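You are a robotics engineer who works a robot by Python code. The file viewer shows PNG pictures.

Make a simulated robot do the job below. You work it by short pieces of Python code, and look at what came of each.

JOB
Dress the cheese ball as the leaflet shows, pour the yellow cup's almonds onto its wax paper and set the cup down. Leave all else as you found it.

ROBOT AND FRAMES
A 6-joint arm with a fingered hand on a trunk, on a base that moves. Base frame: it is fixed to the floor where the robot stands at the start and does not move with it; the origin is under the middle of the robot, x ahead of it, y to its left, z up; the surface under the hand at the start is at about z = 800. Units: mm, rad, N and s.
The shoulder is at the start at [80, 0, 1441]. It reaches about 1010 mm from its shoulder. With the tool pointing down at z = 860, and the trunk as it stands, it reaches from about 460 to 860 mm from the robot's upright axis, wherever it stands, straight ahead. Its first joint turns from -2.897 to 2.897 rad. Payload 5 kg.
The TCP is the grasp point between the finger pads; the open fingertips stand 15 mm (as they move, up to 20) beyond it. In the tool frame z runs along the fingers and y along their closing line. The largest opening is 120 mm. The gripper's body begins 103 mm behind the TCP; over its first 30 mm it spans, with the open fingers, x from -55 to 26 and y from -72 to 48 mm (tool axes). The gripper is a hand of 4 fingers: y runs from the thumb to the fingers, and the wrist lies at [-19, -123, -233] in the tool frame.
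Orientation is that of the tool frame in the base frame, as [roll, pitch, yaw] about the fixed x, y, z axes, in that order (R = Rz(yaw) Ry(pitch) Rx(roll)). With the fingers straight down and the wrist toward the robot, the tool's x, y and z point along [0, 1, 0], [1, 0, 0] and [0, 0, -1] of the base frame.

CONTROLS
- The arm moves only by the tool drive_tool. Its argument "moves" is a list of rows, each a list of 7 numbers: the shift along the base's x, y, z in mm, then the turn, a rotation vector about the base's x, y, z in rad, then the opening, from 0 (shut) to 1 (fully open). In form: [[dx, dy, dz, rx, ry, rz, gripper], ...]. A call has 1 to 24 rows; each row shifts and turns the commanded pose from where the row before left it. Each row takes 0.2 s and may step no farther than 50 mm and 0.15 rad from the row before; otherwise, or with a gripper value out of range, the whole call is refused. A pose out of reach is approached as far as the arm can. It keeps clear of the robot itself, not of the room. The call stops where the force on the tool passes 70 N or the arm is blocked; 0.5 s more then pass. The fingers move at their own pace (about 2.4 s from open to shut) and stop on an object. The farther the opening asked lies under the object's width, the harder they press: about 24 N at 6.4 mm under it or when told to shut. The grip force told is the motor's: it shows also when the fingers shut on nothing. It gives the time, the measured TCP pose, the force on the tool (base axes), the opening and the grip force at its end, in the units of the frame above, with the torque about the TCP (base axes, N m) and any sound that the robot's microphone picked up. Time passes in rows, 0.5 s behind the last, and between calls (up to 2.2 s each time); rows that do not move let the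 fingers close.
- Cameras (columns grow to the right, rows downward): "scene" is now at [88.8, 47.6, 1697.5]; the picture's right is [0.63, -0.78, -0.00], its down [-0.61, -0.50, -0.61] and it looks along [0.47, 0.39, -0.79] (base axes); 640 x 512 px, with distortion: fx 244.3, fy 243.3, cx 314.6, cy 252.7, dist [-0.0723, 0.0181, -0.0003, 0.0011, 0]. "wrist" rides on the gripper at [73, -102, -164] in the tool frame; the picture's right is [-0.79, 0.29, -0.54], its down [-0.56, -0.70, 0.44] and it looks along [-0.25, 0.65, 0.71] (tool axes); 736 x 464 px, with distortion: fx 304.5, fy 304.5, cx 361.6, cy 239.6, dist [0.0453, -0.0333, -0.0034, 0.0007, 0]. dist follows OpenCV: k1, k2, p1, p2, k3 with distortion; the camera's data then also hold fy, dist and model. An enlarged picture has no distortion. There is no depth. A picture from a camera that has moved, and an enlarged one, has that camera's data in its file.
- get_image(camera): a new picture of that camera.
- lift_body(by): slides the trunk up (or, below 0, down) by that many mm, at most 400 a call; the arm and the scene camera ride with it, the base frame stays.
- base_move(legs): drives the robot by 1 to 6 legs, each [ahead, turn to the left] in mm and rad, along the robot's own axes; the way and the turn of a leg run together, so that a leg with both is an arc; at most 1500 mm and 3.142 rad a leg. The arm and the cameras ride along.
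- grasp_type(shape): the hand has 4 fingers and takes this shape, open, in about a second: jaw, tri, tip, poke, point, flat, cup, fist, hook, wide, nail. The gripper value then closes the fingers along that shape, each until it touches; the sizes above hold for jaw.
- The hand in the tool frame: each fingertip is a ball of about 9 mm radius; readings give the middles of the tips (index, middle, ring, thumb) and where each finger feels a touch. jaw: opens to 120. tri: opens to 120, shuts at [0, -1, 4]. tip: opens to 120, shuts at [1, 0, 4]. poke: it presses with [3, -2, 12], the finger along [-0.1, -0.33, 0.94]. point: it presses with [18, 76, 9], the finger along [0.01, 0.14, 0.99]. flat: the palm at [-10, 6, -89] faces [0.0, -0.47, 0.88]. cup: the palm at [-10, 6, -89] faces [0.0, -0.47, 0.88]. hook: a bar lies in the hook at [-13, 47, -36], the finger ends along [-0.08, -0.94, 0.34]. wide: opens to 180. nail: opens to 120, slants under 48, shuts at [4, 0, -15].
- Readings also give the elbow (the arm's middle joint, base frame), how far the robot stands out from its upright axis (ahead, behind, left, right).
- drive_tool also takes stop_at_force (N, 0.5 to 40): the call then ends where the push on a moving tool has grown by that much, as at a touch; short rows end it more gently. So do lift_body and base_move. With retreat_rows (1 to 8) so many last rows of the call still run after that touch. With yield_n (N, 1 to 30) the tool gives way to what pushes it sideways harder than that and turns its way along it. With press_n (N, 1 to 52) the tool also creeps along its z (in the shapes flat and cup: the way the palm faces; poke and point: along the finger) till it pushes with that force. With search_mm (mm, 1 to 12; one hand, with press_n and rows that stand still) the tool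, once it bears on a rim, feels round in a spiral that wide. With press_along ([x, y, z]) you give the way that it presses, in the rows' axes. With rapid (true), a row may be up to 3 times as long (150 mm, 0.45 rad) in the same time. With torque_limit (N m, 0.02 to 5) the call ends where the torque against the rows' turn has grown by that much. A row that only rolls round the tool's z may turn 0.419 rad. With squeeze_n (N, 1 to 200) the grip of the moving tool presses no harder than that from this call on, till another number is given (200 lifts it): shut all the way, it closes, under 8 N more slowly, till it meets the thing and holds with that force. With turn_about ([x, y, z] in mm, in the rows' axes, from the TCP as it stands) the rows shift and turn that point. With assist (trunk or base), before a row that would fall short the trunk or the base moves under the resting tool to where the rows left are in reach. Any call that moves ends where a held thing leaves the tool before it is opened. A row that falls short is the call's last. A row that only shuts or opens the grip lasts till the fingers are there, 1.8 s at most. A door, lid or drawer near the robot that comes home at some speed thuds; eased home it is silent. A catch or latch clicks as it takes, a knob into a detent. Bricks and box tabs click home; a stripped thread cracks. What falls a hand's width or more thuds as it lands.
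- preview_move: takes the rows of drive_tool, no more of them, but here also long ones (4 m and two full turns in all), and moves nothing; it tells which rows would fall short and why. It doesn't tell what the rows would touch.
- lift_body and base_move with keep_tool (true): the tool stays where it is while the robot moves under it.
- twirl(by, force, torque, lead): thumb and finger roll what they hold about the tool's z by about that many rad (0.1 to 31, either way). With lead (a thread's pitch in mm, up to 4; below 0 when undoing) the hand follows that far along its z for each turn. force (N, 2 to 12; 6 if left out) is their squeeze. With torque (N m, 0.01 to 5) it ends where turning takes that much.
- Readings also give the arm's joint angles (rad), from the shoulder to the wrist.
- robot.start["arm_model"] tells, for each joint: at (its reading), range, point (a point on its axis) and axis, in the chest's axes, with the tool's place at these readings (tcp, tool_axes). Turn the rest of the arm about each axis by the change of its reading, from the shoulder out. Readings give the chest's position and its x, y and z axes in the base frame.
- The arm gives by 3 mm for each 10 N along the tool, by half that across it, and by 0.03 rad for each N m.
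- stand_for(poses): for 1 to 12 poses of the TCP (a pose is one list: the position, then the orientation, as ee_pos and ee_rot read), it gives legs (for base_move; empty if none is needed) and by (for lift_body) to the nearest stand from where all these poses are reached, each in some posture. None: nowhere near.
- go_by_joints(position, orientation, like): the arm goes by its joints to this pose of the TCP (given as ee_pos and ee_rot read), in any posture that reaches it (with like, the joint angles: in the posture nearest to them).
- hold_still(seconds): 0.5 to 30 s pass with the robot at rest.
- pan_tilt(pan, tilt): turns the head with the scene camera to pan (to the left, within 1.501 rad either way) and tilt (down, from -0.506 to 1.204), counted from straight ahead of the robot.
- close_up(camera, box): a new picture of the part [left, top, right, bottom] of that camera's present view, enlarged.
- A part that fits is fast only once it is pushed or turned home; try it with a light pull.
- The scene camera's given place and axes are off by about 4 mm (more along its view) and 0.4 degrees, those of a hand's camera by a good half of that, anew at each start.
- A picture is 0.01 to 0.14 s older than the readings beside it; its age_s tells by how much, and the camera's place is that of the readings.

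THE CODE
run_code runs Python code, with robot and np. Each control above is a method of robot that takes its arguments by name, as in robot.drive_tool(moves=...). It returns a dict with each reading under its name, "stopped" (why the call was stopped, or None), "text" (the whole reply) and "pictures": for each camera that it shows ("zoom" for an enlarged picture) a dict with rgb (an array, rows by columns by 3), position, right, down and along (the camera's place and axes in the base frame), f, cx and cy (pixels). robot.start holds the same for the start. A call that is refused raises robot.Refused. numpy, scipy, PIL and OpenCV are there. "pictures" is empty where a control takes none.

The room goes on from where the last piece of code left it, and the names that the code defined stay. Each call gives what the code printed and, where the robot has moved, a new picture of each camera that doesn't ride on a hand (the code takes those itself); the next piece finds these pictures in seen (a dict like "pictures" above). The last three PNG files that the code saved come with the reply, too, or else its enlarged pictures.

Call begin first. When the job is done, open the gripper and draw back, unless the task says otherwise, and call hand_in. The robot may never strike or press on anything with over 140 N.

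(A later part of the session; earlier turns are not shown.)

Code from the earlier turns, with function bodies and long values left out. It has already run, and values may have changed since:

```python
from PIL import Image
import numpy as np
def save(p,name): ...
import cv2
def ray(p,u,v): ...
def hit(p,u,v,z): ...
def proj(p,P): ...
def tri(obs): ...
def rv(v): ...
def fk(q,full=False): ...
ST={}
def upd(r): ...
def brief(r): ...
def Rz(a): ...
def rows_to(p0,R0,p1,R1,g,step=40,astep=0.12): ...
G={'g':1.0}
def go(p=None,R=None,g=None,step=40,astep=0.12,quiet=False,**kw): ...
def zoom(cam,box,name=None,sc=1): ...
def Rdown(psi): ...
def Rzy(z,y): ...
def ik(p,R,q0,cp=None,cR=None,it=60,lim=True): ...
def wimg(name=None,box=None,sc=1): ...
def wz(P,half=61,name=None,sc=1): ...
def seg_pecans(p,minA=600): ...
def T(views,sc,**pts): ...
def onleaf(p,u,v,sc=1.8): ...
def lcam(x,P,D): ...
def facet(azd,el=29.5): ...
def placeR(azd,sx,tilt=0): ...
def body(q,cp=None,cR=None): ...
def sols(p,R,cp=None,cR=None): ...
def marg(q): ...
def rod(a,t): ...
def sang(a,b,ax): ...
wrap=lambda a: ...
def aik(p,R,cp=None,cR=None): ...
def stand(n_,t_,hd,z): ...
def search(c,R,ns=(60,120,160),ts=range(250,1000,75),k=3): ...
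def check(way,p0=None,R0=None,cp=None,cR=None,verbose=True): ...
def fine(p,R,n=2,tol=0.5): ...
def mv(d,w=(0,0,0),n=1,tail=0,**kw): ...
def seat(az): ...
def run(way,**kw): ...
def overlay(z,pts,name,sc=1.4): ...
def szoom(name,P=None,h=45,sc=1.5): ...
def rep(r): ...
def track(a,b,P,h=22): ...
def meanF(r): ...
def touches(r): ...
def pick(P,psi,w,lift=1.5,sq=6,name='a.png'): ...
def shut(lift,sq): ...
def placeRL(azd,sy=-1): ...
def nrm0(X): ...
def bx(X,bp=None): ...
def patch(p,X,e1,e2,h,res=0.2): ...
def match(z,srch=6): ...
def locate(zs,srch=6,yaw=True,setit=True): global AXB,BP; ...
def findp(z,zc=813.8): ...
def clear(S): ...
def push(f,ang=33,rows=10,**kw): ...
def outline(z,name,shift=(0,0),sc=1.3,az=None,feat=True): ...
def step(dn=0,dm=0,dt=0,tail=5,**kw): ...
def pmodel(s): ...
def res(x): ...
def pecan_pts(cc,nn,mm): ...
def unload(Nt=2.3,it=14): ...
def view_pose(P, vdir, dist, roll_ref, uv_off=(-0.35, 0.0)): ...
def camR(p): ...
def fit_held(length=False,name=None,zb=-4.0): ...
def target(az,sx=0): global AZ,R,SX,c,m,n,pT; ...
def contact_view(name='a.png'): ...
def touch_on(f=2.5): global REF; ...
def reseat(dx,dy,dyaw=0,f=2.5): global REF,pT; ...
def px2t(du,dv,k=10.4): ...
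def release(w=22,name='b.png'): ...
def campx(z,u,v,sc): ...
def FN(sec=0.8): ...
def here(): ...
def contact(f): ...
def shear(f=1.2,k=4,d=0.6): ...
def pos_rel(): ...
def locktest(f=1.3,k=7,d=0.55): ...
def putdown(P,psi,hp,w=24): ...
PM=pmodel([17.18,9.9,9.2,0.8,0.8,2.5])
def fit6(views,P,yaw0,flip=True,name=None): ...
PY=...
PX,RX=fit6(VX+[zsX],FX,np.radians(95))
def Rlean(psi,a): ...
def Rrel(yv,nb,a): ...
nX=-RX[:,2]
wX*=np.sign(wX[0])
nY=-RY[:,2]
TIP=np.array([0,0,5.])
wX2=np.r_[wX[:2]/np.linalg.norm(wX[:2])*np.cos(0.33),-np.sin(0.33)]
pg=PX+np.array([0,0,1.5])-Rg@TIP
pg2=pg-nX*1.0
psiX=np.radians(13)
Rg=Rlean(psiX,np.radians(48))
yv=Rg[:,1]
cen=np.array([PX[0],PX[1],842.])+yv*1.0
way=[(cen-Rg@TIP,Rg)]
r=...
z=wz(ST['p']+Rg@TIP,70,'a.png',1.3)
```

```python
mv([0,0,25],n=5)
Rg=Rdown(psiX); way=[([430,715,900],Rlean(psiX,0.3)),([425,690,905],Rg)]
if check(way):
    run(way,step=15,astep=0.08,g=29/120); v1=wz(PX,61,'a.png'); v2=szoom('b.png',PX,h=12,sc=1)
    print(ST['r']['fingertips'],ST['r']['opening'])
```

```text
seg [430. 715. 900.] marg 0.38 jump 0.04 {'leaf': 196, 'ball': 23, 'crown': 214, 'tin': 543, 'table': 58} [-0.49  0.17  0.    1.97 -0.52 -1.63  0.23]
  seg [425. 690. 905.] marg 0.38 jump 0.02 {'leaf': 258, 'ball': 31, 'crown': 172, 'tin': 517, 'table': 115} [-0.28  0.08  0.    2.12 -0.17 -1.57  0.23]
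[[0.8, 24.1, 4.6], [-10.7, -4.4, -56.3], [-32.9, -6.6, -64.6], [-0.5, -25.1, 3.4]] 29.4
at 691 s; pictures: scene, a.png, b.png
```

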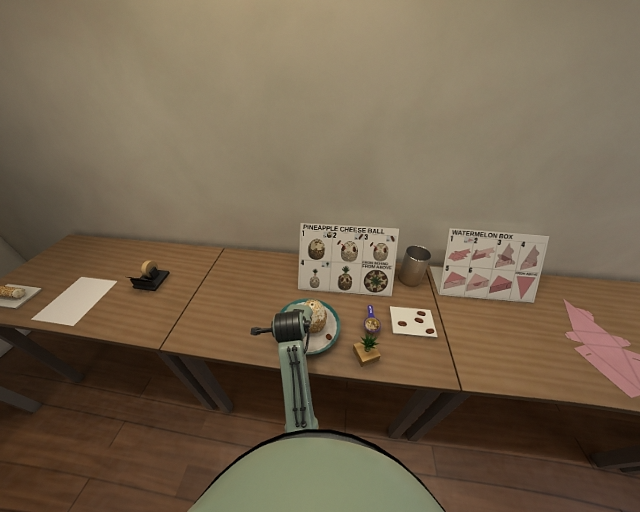

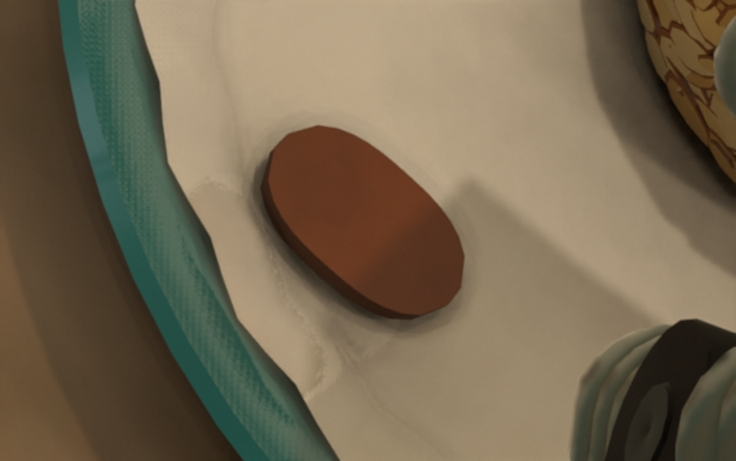

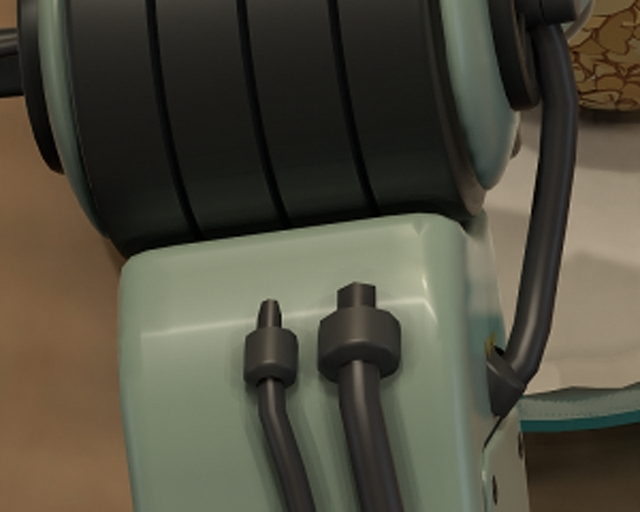

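```python
PX2=hit(v1,363,221,816); print(PX2)
dp=np.array([np.cos(0.12),np.sin(0.12),0]); Rp=Rlean(0.12-np.pi/2,np.radians(-12))
st=np.r_[PX2[:2]-dp[:2]*24,845]
way=[([420,712,905],Rlean(-0.7,np.radians(-10))),(st+[0,0,40]-Rp@TIP,Rp),(st-Rp@TIP,Rp),(np.r_[st[:2]+dp[:2]*32,818]-Rp@TIP,Rp)]
print(check(way))
for dz in (60,120):
    print(dz,check(way,cp=ST['cp']+[0,0,dz]))
```

```text
[439.02 712.39 816.  ]
  seg [420. 712. 905.] marg 0.17 jump 0.07 {'leaf': 272, 'ball': 32, 'crown': 161, 'tin': 517, 'table': 120} [-0.52  0.17  0.    1.98 -0.65 -1.83  1.25]
  seg [414.17 709.39 889.89] marg -0.17 jump 0.05 {'leaf': 294, 'ball': 47, 'crown': 164, 'tin': 538, 'table': 106} [-0.57  0.35  0.    1.67 -0.76 -2.17  1.94]
  seg [414.17 709.39 849.89] marg -0.17 jump 0.01 {'leaf': 296, 'ball': 61, 'crown': 165, 'tin': 562, 'table': 66} [-0.57  0.32  0.    1.59 -0.72 -2.09  2.02]
  seg [445.93 713.23 822.89] marg -0.09 jump 0.01 {'leaf': 259, 'ball': 27, 'crown': 158, 'tin': 537, 'table': 39} [-0.53  0.37  0.    1.43 -0.69 -1.99  2.07]
False
  seg [420. 712. 905.] marg 0.31 jump 0.08 {'leaf': 272, 'ball': 32, 'crown': 161, 'tin': 517, 'table': 120} [-0.52  0.11  0.    1.86 -0.63 -1.69  1.35]
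  seg [414.17 709.39 889.89] marg -0.04 jump 0.05 {'leaf': 294, 'ball': 47, 'crown': 164, 'tin': 538, 'table': 106} [-0.57  0.31  0.    1.54 -0.7  -2.05  2.07]
  seg [414.17 709.39 849.89] marg -0.04 jump 0.01 {'leaf': 296, 'ball': 61, 'crown': 165, 'tin': 562, 'table': 66} [-0.57  0.3   0.    1.44 -0.66 -1.96  2.14]
  seg [445.93 713.23 822.89] marg 0.04 jump 0.01 {'leaf': 259, 'ball': 27, 'crown': 158, 'tin': 537, 'table': 39} [-0.53  0.37  0.    1.26 -0.65 -1.85  2.18]
60 False
  seg [420. 712. 905.] marg 0.45 jump 0.09 {'leaf': 272, 'ball': 32, 'crown': 161, 'tin': 517, 'table': 120} [-0.52  0.08  0.    1.72 -0.62 -1.55  1.45]
  seg [414.17 709.39 889.89] marg 0.09 jump 0.05 {'leaf': 294, 'ball': 47, 'crown': 164, 'tin': 538, 'table': 106} [-0.57  0.3   0.    1.38 -0.65 -1.92  2.18]
  seg [414.17 709.39 849.89] marg 0.09 jump 0.01 {'leaf': 296, 'ball': 61, 'crown': 165, 'tin': 562, 'table': 66} [-0.57  0.3   0.    1.26 -0.63 -1.82  2.26]
  seg [445.93 713.23 822.89] marg 0.19 jump 0.02 {'leaf': 259, 'ball': 27, 'crown': 158, 'tin': 537, 'table': 39} [-0.53  0.39  0.    1.04 -0.62 -1.7   2.3 ]
120 True
at 691 s; pictures: none, as the robot has not moved
```

```python
brief(robot.lift_body(by=120))
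run(way[:3],step=20,astep=0.1,g=6/120)
r=mv([0,0,-22],n=11,stop_at_force=1.8); print(ST['p']+Rp@TIP,r['stopped'],touches(r))
for k in range(6):
    zc=(ST['p']+Rp@TIP)[2]; dz=-2.2 if zc>820.5 else 0
    r=mv(dp*5.5+[0,0,dz],n=5,tail=1,press_n=1.5,press_along=[0,0,-1]); print(ST['p']+Rp@TIP,r['ft_force'],touches(r),r['stopped'])
z=wz(ST['p']+Rp@TIP,70,'a.png',1.3)
mv(-dp*3+[0,0,15],n=3); mv([-10,0,40],n=3); v2=szoom('b.png',[460,715,815],h=20,sc=1.3); v1=wz([460,715,815],61)
```

```text
t 692.7 stop None pos [425.6, 689.7, 1026.0] rot [3.141, 0.003, 1.797] F [0.0, 0.5, -0.1] open 29.4 gf 0.2 q [-0.279, 0.075, 0.0, 2.122, -0.178, -1.573, 0.236]
[416.33 708.72 839.21] stopped in row 5: the force on the tool changed by as much as was asked; the commanded pose now lies on the row's line, as far along as the tool got ['touch: [-, -, -, [-6.5, -14.2, 13.8]]']
[421.03 708.92 837.81] [1.0, -0.9, 0.6] ['touch: [-, -, -, [-7.9, -15.4, 14.2]]'] None
[427.43 709.62 832.61] [-0.3, 0.0, 0.2] [] None
[431.43 710.42 827.31] [0.0, -0.3, -0.1] [] None
[436.33 711.62 826.71] [0.2, 0.9, 0.7] ['touch: [[-4.5, 13.4, 13.6], -, -, [-5.3, -15.4, 14.0]]'] None
[442.33 710.82 827.81] [-0.6, -0.3, 2.7] ['touch: [-, -, -, [-9.1, -15.0, 15.0]]'] None
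[447.33 711.92 826.81] [-1.0, 0.1, 3.7] ['touch: [[-3.4, 11.9, 13.2], -, -, [-6.3, -14.2, 13.8]]'] None
at 711 s; pictures: scene, a.png, b.png
```

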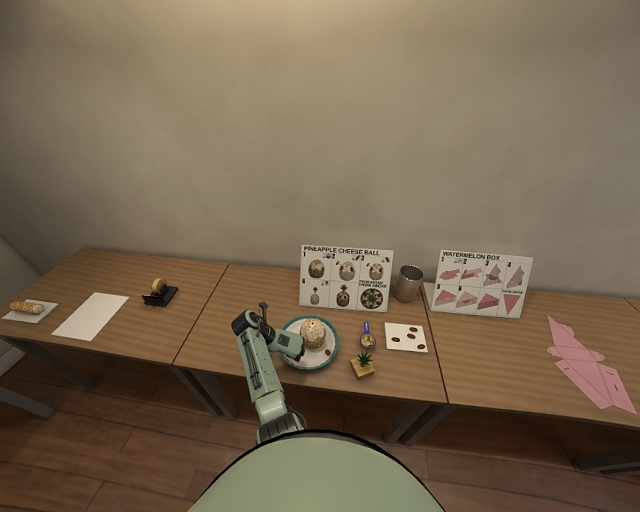

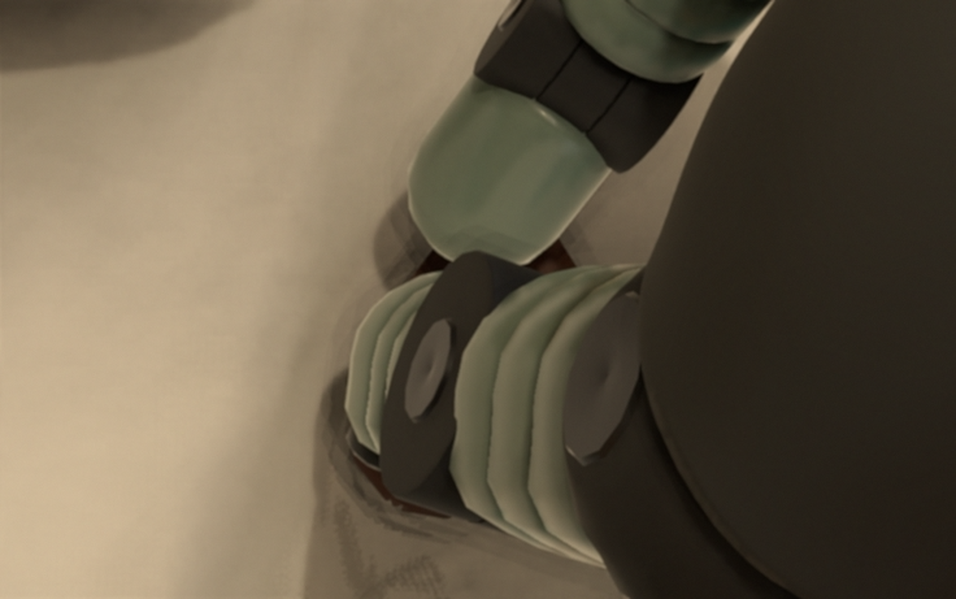

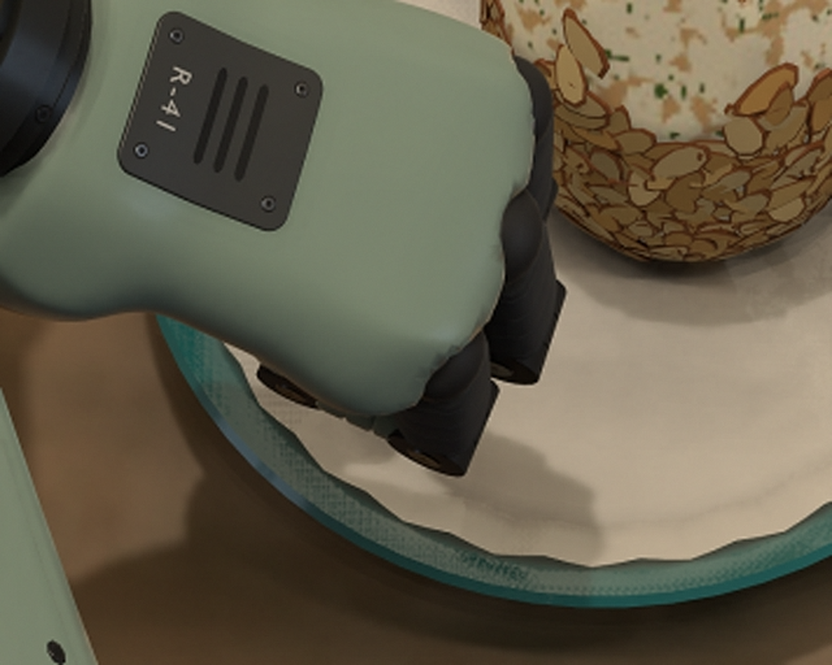

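```python
way=[([430,720,930],Rlean(-0.7,0)),([425,680,940],Rdown(0.3))]
if check(way):
    run(way,step=20); v1=wz(PX,61,'a.png')
    r=upd(robot.grasp_type(shape='point')); print(r['fingertips'],r['opening']); G['g']=1.0
    w=wimg('b.png'); print(hit(v1,368,230,816))
```

```text
seg [430. 720. 930.] marg 0.13 jump 0.06 {'leaf': 289, 'ball': 50, 'crown': 167, 'tin': 537, 'table': 101} [-0.53  0.22  0.    1.64 -0.65 -1.74  1.32]
  seg [425. 680. 940.] marg 0.27 jump 0.09 {'leaf': 285, 'ball': 55, 'crown': 179, 'tin': 517, 'table': 146} [-0.23 -0.02  0.    1.96 -0.1  -1.31  0.16]
[[18.9, 76.8, -1.0], [-12.4, -10.1, -62.1], [-32.6, -13.3, -68.8], [22.9, 38.9, -31.6]] 0.0
[437.75 710.88 816.  ]
at 716 s; pictures: scene, a.png, b.png
```

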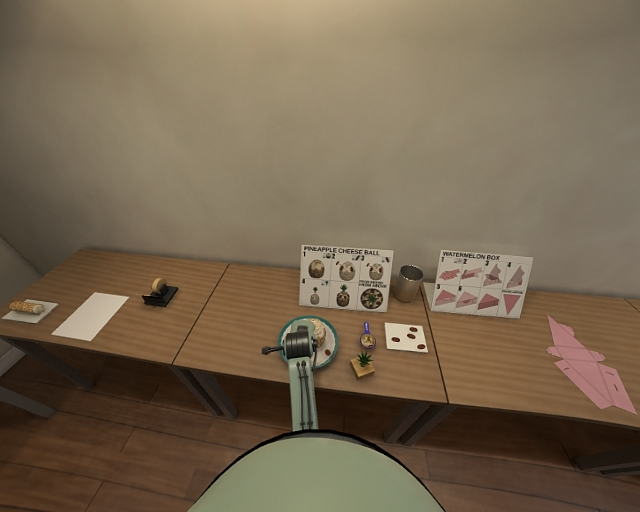

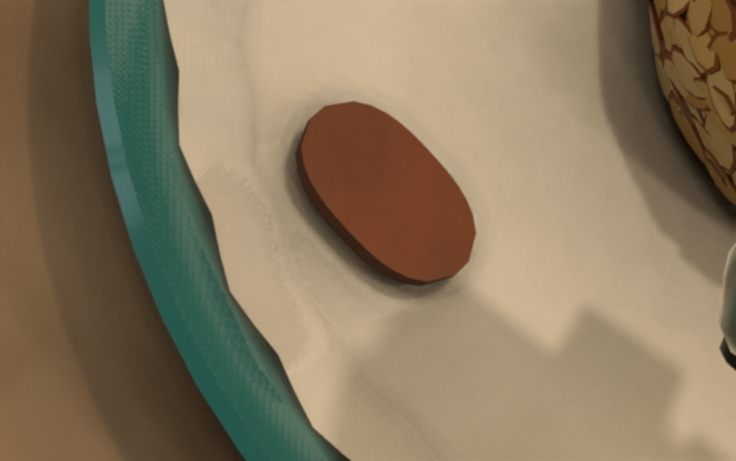

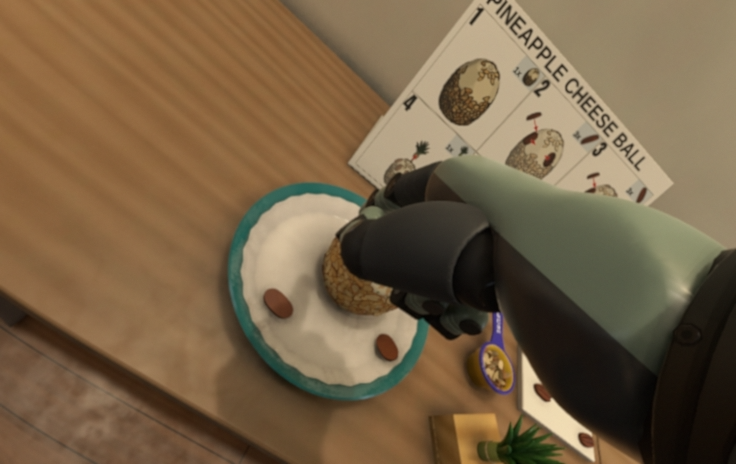

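```python
PX2=hit(v1,386,192,817); print(PX2)
IDX=np.array([18.9,76.8,-1.0])
Rp=Rdown(0.2)@rv([0.12,0,0]); print(Rp[:,2])
if Rp[0,2]<0: Rp=Rdown(0.2)@rv([-0.12,0,0])
tipw=lambda: ST['p']+ST['R']@IDX
st=PX2+[-2,0,0]
way=[(np.r_[st[:2],930]-Rp@IDX,Rp),(np.r_[st[:2],842]-Rp@IDX,Rp)]
if check(way):
    run(way,step=20); print(tipw(),ST['r']['fingertips'])
    r=mv([0,0,-20],n=13,stop_at_force=1.8); print(tipw(),r['stopped'],touches(r))
    z=wz(tipw(),61,'a.png')
    if r['stopped'] and tipw()[2]>821:
        for k in range(5):
            r=mv(np.array([5,0.9,-0.6 if k<2 else 0]),n=6,tail=1,press_n=2,press_along=[0,0,-1]); print(tipw(),r['ft_force'],touches(r),r['stopped'])
        z=wz(tipw(),61,'b.png')
        mv([0,0,12],n=4); mv([-30,-15,50],n=3); v1=wz([465,715,815],61,'c.png')
```

```text
[443.96 713.44 817.  ]
[-0.12 -0.02 -0.99]
  seg [371.11 679.79 919.81] marg 0.53 jump 0.02 {'leaf': 290, 'ball': 58, 'crown': 178, 'tin': 517, 'table': 133} [-0.38 -0.21  0.    2.04 -0.32 -1.13  0.45]
  seg [371.11 679.79 831.81] marg 0.53 jump 0.02 {'leaf': 300, 'ball': 58, 'crown': 157, 'tin': 557, 'table': 49} [-0.38 -0.21  0.    1.78 -0.37 -0.89  0.55]
[441.84 714.68 842.45] [[18.7, 74.8, -0.3], [-12.2, -8.1, -68.3], [-32.9, -12.8, -74.3], [22.2, 37.0, -32.1]]
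[444.03 716.5  825.15] stopped in row 13: the force on the tool changed by as much as was asked; the commanded pose now lies on the row's line, as far along as the tool got ['touch: [[17.1, 73.2, 6.9], -, -, -]']
[448.4 716.4 825.6] [-0.1, 0.9, 1.7] ['touch: [[18.1, 74.1, 7.3], -, -, -]'] None
[452.19 716.95 825.3 ] [0.3, -0.5, 1.3] ['touch: [[18.1, 74.4, 7.0], -, -, -]'] None
[456.46 718.53 826.05] [-0.9, -0.3, 2.0] ['touch: [[16.7, 74.5, 8.0], -, -, -]'] None
[461.68 717.73 824.4 ] [0.7, 0.3, 2.8] ['touch: [[16.9, 73.4, 7.1], -, -, -]'] None
[466.05 717.89 826.  ] [-0.1, -0.2, 3.1] ['touch: [[18.1, 73.9, 7.4], -, -, -]'] None
at 734 s; pictures: scene, a.png, b.png, c.png
```

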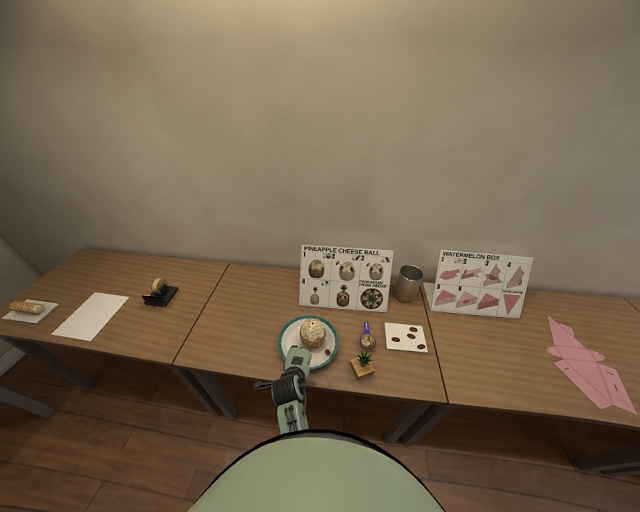

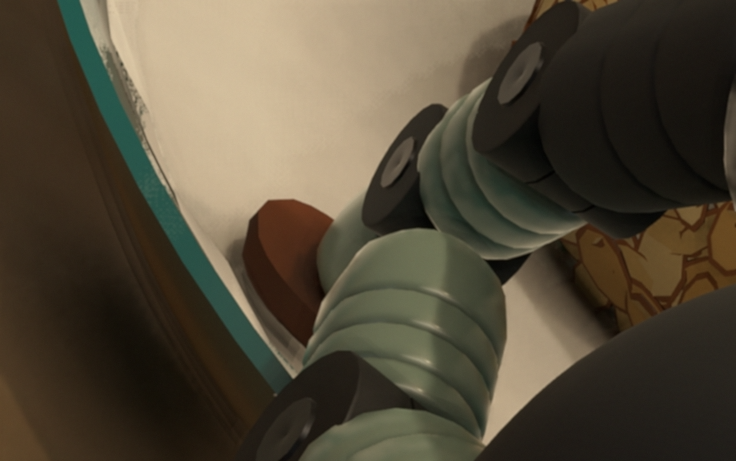

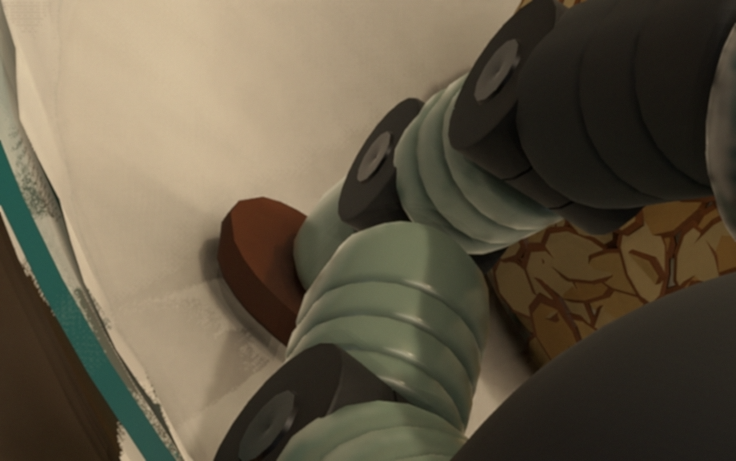

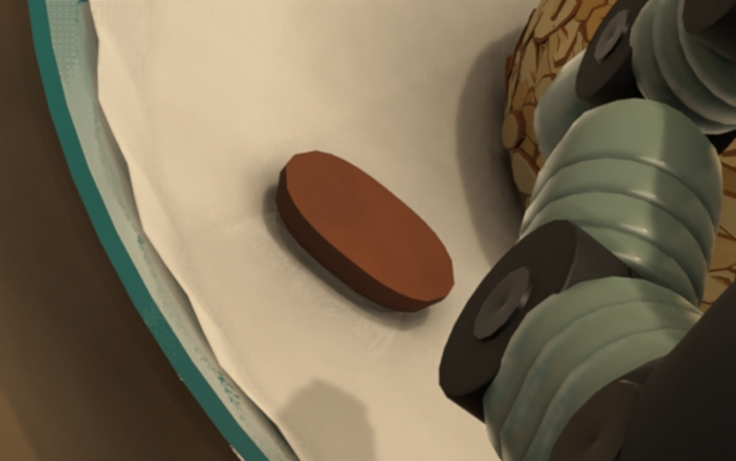

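```python
PX3=hit(v1,366,226,816.5); print(PX3)
Rp=Rdown(0.1)@rv([-0.05,0,0])
st=PY+nY*9
way=[(ST['p']+[-20,-10,50],ST['R']),(np.r_[st[:2]+[-10,-5],935]-Rp@IDX,Rp),(np.r_[st[:2],845]-Rp@IDX,Rp)]
if check(way):
    run(way,step=20); print(tipw(),st); z=wz(tipw()-[0,0,15],61,'a.png')
    r=mv([0,0,-24],n=16,stop_at_force=1.8); print(tipw(),r['stopped'],touches(r))
    z=wz(tipw(),61,'b.png')
```

```text
[464.15 715.73 816.5 ]
  seg [345.9 660.4 925.9] marg 0.45 jump 0.01 {'leaf': 322, 'ball': 74, 'crown': 158, 'tin': 558, 'table': 92} [-0.37 -0.29  0.    2.12 -0.32 -1.13  0.44]
  seg [417.21 567.26 930.16] marg 0.45 jump 0.03 {'leaf': 318, 'ball': 90, 'crown': 82, 'tin': 468, 'table': 143} [ 0.   -0.17  0.    2.06 -0.1  -1.2   0.14]
  seg [427.21 572.26 840.16] marg 0.5 jump 0.02 {'leaf': 269, 'ball': 45, 'crown': 37, 'tin': 453, 'table': 54} [-0.01 -0.16  0.    1.79 -0.12 -0.94  0.18]
t 734.8 stop None pos [347.2, 658.7, 923.0] rot [3.02, 0.003, 1.773] F [-0.3, 0.3, 0.4] open 0.0 gf 0.1 q [-0.363, -0.286, 0.0, 2.114, -0.309, -1.121, 0.431]
    out of reach, approached as far as the arm can: row 3 (row 3: the arm would meet the robot's body; short by 4.0 mm and 0.0 rad)
    joints allow a turn about the tool's z of: [1.396, 0.0]
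[417.96 692.53 933.25] [501.6  598.72 826.46]
[418.48 695.33 920.2 ] None []
at 738 s; pictures: scene, a.png, b.png
```

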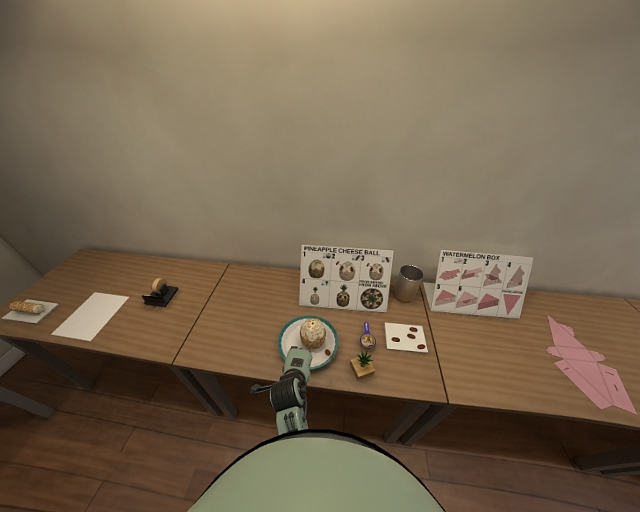

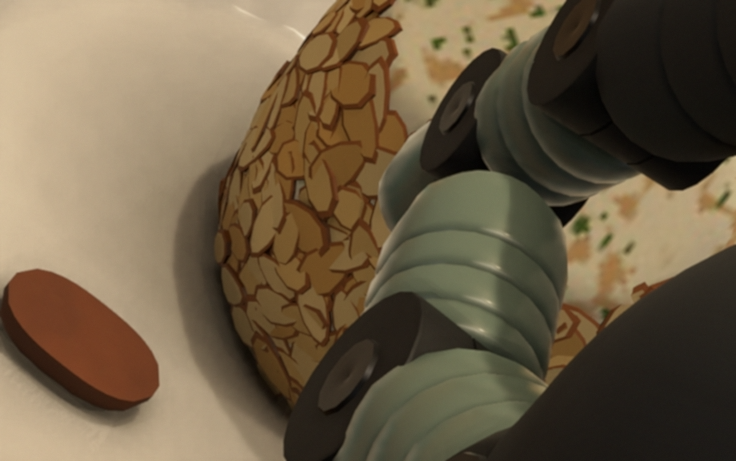

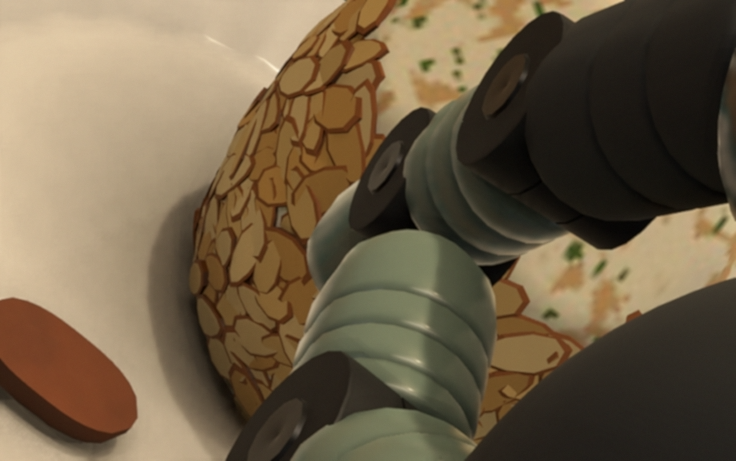

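```python
way=[(ST['p']+[20,-10,25],ST['R'])]+way[1:]
if check(way) and run(way,step=20):
    print(tipw(),st); z=wz(tipw()-[0,0,15],61,'a.png')
    r=mv([0,0,-24],n=16,stop_at_force=1.8); print(tipw(),r['stopped'],touches(r))
    z=wz(tipw(),61,'b.png')
```

```text
seg [367.7 651.5 935.1] marg 0.45 jump 0.01 {'leaf': 351, 'ball': 103, 'crown': 165, 'tin': 553, 'table': 131} [-0.3  -0.25  0.    2.12 -0.26 -1.14  0.36]
  seg [417.21 567.26 930.16] marg 0.45 jump 0.02 {'leaf': 318, 'ball': 89, 'crown': 82, 'tin': 468, 'table': 144} [ 0.   -0.17  0.    2.06 -0.1  -1.2   0.14]
  seg [427.21 572.26 840.16] marg 0.5 jump 0.02 {'leaf': 269, 'ball': 45, 'crown': 37, 'tin': 453, 'table': 54} [-0.01 -0.16  0.    1.79 -0.12 -0.94  0.18]
[504.62 596.41 846.81] [501.6  598.72 826.46]
[505.84 598.96 827.3 ] stopped in row 16: the force on the tool changed by as much as was asked; the commanded pose now lies on the row's line, as far along as the tool got ['touch: [[14.3, 73.7, 6.2], -, -, -]']
at 746 s; pictures: scene, a.png, b.png
```

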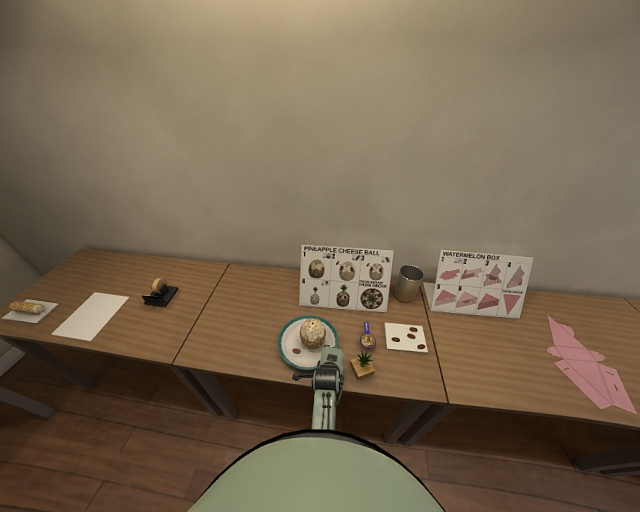

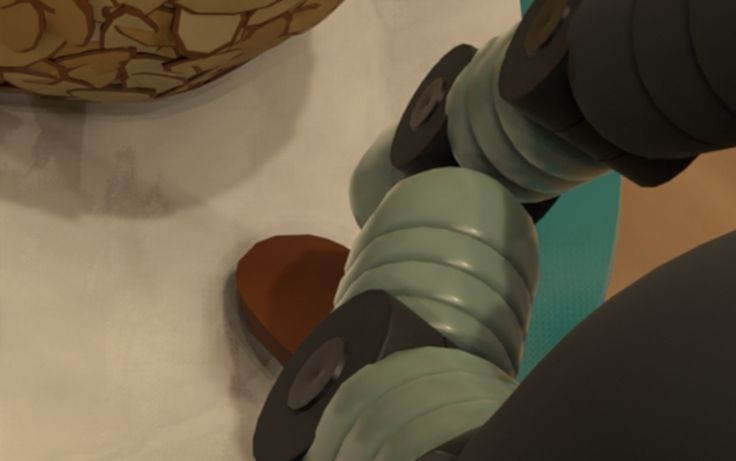

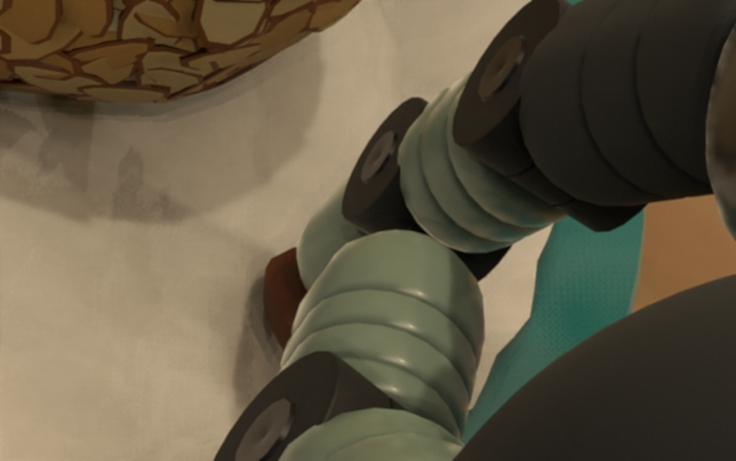

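```python
for k in range(5):
    r=mv(np.array([-1.9,4.6,-0.7 if k<3 else 0]),n=6,tail=1,press_n=2,press_along=[0,0,-1]); print(tipw(),r['ft_force'],touches(r),r['stopped'])
z=wz(tipw(),61,'a.png')
if 'touch' in str(touches(r)) and tipw()[2]>822:
    for k in range(4):
        r=mv(np.array([-6,5,0]),n=6,tail=1,press_n=2,press_along=[0,0,-1]); print(tipw(),r['ft_force'],touches(r),r['stopped'])
PYe=tipw(); mv([0,0,12],n=4); mv([-15,-25,60],n=4); v2=wz([PYe[0],PYe[1],815],61,'b.png')
```

```text
[502.77 601.78 827.6 ] [0.1, 0.1, 1.8] ['touch: [[12.4, 73.7, 6.4], -, -, -]'] None
[502.24 607.74 822.97] [-0.7, -0.2, 0.5] ['touch: [[11.8, 74.8, 6.4], -, -, -]'] None
[499.44 612.84 817.87] [0.3, -0.3, 0.3] ['touch: [-, -, -, [14.8, 4.4, -23.1]]'] None
[498.41 616.62 816.55] [0.7, -1.1, 1.8] ['touch: [[17.4, 74.4, 6.6], -, -, [16.5, 2.5, -26.1]]'] None
[495.92 622.54 815.67] [0.7, -0.4, 1.5] ['touch: [[17.9, 74.8, 7.3], -, -, -]'] None
at 756 s; pictures: scene, a.png, b.png
```

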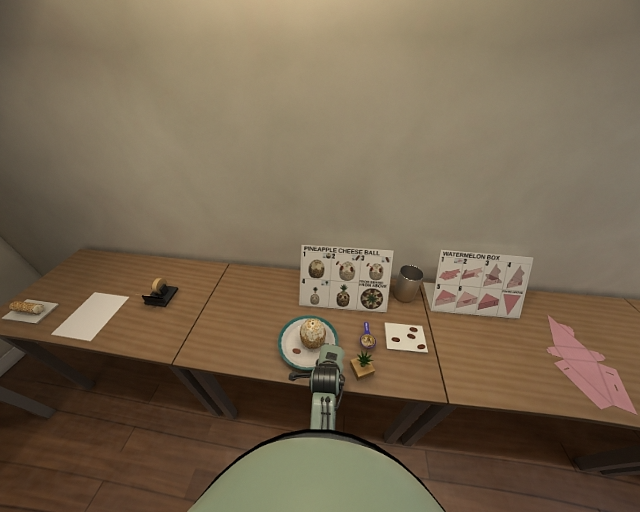

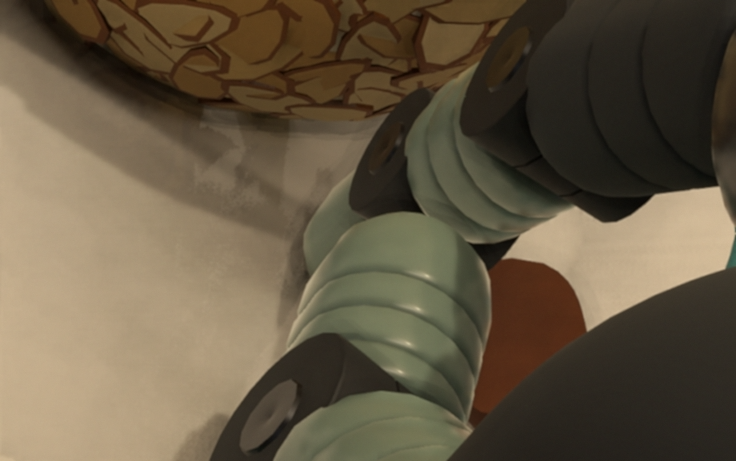

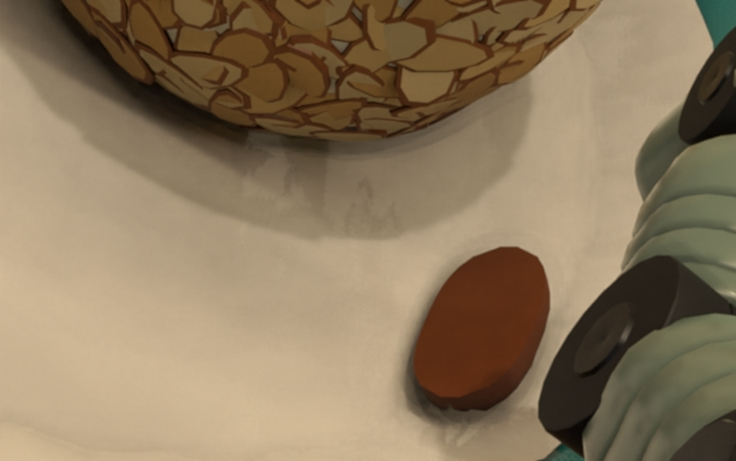

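```python
import inspect
r=robot.hold_still(seconds=0.5); upd(r); print(r['text'])
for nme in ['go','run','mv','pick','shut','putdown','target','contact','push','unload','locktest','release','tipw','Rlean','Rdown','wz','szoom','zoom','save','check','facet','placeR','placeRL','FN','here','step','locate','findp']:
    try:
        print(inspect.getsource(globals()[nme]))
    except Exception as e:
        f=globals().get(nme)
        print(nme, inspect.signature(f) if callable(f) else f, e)
```

```text
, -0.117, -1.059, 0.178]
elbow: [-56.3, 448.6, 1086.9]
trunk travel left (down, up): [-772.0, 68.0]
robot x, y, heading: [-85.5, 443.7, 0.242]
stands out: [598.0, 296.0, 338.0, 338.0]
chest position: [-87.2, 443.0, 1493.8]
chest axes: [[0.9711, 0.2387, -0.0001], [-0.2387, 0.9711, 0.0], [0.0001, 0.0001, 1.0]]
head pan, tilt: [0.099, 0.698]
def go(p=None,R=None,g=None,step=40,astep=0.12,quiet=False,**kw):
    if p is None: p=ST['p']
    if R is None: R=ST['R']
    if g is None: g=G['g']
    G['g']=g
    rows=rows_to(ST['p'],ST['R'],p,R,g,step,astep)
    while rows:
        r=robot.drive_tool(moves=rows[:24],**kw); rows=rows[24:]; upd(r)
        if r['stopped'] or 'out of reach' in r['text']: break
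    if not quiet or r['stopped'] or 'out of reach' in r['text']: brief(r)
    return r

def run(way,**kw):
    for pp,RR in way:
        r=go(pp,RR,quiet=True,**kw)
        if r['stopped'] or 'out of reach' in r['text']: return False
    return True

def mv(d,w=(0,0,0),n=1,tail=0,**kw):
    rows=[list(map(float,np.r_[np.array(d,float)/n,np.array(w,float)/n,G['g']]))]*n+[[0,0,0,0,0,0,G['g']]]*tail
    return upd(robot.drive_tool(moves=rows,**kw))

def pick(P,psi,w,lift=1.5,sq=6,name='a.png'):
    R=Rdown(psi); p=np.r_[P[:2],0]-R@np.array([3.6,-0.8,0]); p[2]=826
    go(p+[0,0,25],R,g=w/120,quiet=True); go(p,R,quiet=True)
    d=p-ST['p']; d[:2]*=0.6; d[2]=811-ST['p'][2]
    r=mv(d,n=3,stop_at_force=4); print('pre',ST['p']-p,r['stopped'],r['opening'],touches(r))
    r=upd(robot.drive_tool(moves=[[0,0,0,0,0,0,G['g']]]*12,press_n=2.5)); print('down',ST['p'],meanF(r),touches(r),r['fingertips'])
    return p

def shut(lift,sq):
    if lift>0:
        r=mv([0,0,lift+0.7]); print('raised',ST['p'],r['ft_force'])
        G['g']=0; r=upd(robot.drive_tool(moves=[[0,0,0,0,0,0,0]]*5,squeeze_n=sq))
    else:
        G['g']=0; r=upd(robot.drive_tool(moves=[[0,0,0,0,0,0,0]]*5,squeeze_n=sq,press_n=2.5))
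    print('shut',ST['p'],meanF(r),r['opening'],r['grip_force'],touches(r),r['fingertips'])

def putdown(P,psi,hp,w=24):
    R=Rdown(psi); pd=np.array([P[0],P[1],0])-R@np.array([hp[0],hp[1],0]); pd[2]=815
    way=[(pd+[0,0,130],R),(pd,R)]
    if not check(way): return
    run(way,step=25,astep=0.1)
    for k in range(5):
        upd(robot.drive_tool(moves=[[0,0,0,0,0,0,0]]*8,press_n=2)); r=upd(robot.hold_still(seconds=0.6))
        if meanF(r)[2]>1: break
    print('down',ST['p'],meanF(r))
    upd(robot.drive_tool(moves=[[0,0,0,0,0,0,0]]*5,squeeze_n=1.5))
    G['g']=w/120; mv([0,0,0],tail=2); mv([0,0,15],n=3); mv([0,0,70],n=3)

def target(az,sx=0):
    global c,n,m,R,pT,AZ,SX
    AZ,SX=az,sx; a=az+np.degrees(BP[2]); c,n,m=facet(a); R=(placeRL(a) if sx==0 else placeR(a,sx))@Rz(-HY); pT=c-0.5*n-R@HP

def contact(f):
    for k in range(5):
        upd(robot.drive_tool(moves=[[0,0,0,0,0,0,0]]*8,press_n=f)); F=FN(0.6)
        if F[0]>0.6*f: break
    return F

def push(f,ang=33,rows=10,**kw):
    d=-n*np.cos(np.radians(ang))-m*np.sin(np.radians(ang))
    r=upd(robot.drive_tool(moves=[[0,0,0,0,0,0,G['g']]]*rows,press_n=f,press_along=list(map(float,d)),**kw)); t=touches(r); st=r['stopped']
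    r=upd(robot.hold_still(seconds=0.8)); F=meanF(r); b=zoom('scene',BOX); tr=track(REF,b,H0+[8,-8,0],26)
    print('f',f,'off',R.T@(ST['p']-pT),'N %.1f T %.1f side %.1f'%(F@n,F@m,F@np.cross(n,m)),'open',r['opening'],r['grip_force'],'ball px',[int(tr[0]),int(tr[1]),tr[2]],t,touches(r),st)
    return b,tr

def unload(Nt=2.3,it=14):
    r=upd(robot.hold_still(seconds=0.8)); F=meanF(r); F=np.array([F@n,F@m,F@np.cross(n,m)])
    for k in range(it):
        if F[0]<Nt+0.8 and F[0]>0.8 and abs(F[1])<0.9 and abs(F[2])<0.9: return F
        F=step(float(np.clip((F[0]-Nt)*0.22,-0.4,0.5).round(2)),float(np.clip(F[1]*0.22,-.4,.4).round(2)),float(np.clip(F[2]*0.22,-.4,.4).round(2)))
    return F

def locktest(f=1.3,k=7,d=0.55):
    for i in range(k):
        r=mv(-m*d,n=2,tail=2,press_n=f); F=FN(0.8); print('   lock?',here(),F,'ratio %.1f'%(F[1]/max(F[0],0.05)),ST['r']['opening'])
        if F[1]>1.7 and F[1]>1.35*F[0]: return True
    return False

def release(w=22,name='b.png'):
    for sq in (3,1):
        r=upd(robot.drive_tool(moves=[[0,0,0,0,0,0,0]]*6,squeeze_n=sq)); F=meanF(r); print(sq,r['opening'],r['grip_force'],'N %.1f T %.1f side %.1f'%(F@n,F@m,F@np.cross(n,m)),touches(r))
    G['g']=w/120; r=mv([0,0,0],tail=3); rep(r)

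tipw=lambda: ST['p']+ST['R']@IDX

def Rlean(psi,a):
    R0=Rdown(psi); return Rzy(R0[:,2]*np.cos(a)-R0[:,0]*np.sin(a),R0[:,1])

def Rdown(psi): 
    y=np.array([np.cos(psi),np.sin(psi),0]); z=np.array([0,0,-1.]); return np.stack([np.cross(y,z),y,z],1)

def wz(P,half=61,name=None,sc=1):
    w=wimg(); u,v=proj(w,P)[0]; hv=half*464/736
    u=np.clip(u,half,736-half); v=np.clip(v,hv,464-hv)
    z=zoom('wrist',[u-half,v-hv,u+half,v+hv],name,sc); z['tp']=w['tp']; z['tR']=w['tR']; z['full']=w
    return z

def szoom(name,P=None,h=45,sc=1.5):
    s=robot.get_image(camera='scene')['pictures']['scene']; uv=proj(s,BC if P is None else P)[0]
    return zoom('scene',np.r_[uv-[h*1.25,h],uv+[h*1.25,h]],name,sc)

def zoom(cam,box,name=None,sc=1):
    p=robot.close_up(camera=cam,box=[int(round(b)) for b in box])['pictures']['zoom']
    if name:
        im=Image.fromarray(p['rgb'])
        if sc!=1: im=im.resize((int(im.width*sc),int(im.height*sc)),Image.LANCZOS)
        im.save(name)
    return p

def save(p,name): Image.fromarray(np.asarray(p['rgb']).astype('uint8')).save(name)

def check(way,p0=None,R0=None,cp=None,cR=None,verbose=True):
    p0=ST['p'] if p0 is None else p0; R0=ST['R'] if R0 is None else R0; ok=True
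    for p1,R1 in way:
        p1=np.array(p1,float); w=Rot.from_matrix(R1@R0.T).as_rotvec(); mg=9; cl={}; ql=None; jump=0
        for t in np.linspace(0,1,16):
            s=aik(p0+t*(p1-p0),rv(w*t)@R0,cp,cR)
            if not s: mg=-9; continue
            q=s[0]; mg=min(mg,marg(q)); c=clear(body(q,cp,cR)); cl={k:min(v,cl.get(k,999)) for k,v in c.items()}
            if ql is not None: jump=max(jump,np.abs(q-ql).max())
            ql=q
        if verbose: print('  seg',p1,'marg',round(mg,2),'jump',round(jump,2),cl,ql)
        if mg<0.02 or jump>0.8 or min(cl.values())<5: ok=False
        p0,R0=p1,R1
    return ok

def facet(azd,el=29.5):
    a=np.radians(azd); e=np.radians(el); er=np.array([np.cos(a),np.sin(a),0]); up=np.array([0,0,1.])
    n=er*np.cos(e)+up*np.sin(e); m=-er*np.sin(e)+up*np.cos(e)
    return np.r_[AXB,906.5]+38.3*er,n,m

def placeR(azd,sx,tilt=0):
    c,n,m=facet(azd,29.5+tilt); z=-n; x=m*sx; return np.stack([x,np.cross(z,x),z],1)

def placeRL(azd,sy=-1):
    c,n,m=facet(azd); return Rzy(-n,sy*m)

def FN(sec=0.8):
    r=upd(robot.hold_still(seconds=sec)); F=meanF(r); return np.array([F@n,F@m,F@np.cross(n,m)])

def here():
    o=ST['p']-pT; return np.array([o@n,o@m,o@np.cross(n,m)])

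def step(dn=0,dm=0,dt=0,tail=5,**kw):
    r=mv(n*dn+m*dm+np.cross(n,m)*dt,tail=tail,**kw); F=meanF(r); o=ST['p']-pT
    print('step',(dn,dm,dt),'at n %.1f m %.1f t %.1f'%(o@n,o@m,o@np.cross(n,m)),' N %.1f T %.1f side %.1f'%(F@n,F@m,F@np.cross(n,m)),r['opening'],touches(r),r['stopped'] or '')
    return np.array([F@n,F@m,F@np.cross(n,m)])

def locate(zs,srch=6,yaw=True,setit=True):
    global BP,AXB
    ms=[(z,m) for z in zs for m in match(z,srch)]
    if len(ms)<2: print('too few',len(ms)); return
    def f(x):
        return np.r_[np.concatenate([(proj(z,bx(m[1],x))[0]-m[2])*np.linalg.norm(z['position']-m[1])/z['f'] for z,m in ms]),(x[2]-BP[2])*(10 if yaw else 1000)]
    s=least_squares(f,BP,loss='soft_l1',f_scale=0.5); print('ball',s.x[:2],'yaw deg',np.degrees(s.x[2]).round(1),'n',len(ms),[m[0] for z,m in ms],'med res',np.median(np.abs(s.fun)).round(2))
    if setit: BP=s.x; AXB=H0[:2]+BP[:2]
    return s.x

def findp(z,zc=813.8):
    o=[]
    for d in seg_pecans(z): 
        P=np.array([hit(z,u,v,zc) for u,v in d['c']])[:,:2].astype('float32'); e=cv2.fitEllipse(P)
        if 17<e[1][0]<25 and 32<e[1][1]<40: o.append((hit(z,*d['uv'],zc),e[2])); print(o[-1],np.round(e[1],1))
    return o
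at 757 s; pictures: scene
```

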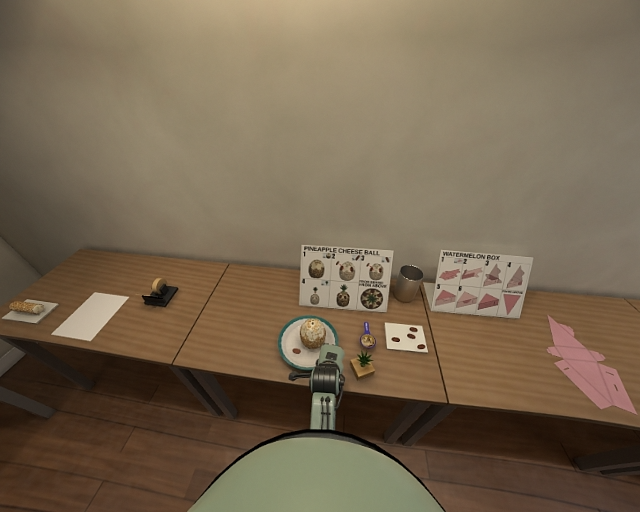

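```python
z=zoom('scene',[295,238,400,322],'a.png',2)
w=wimg(); save(w,'b.png')
z=szoom('c.png',np.array([521,686,830.]),h=40,sc=1.5)
print(ST['p'],ST['R'],ST['q'])
```

```text
[407.1 570.2 881.6] [[-0.1   0.99  0.05]
 [ 0.99  0.1   0.  ]
 [-0.    0.05 -1.  ]] [-0.02 -0.21  0.    1.96 -0.12 -1.06  0.18]
at 757 s; pictures: a.png, b.png, c.png
```

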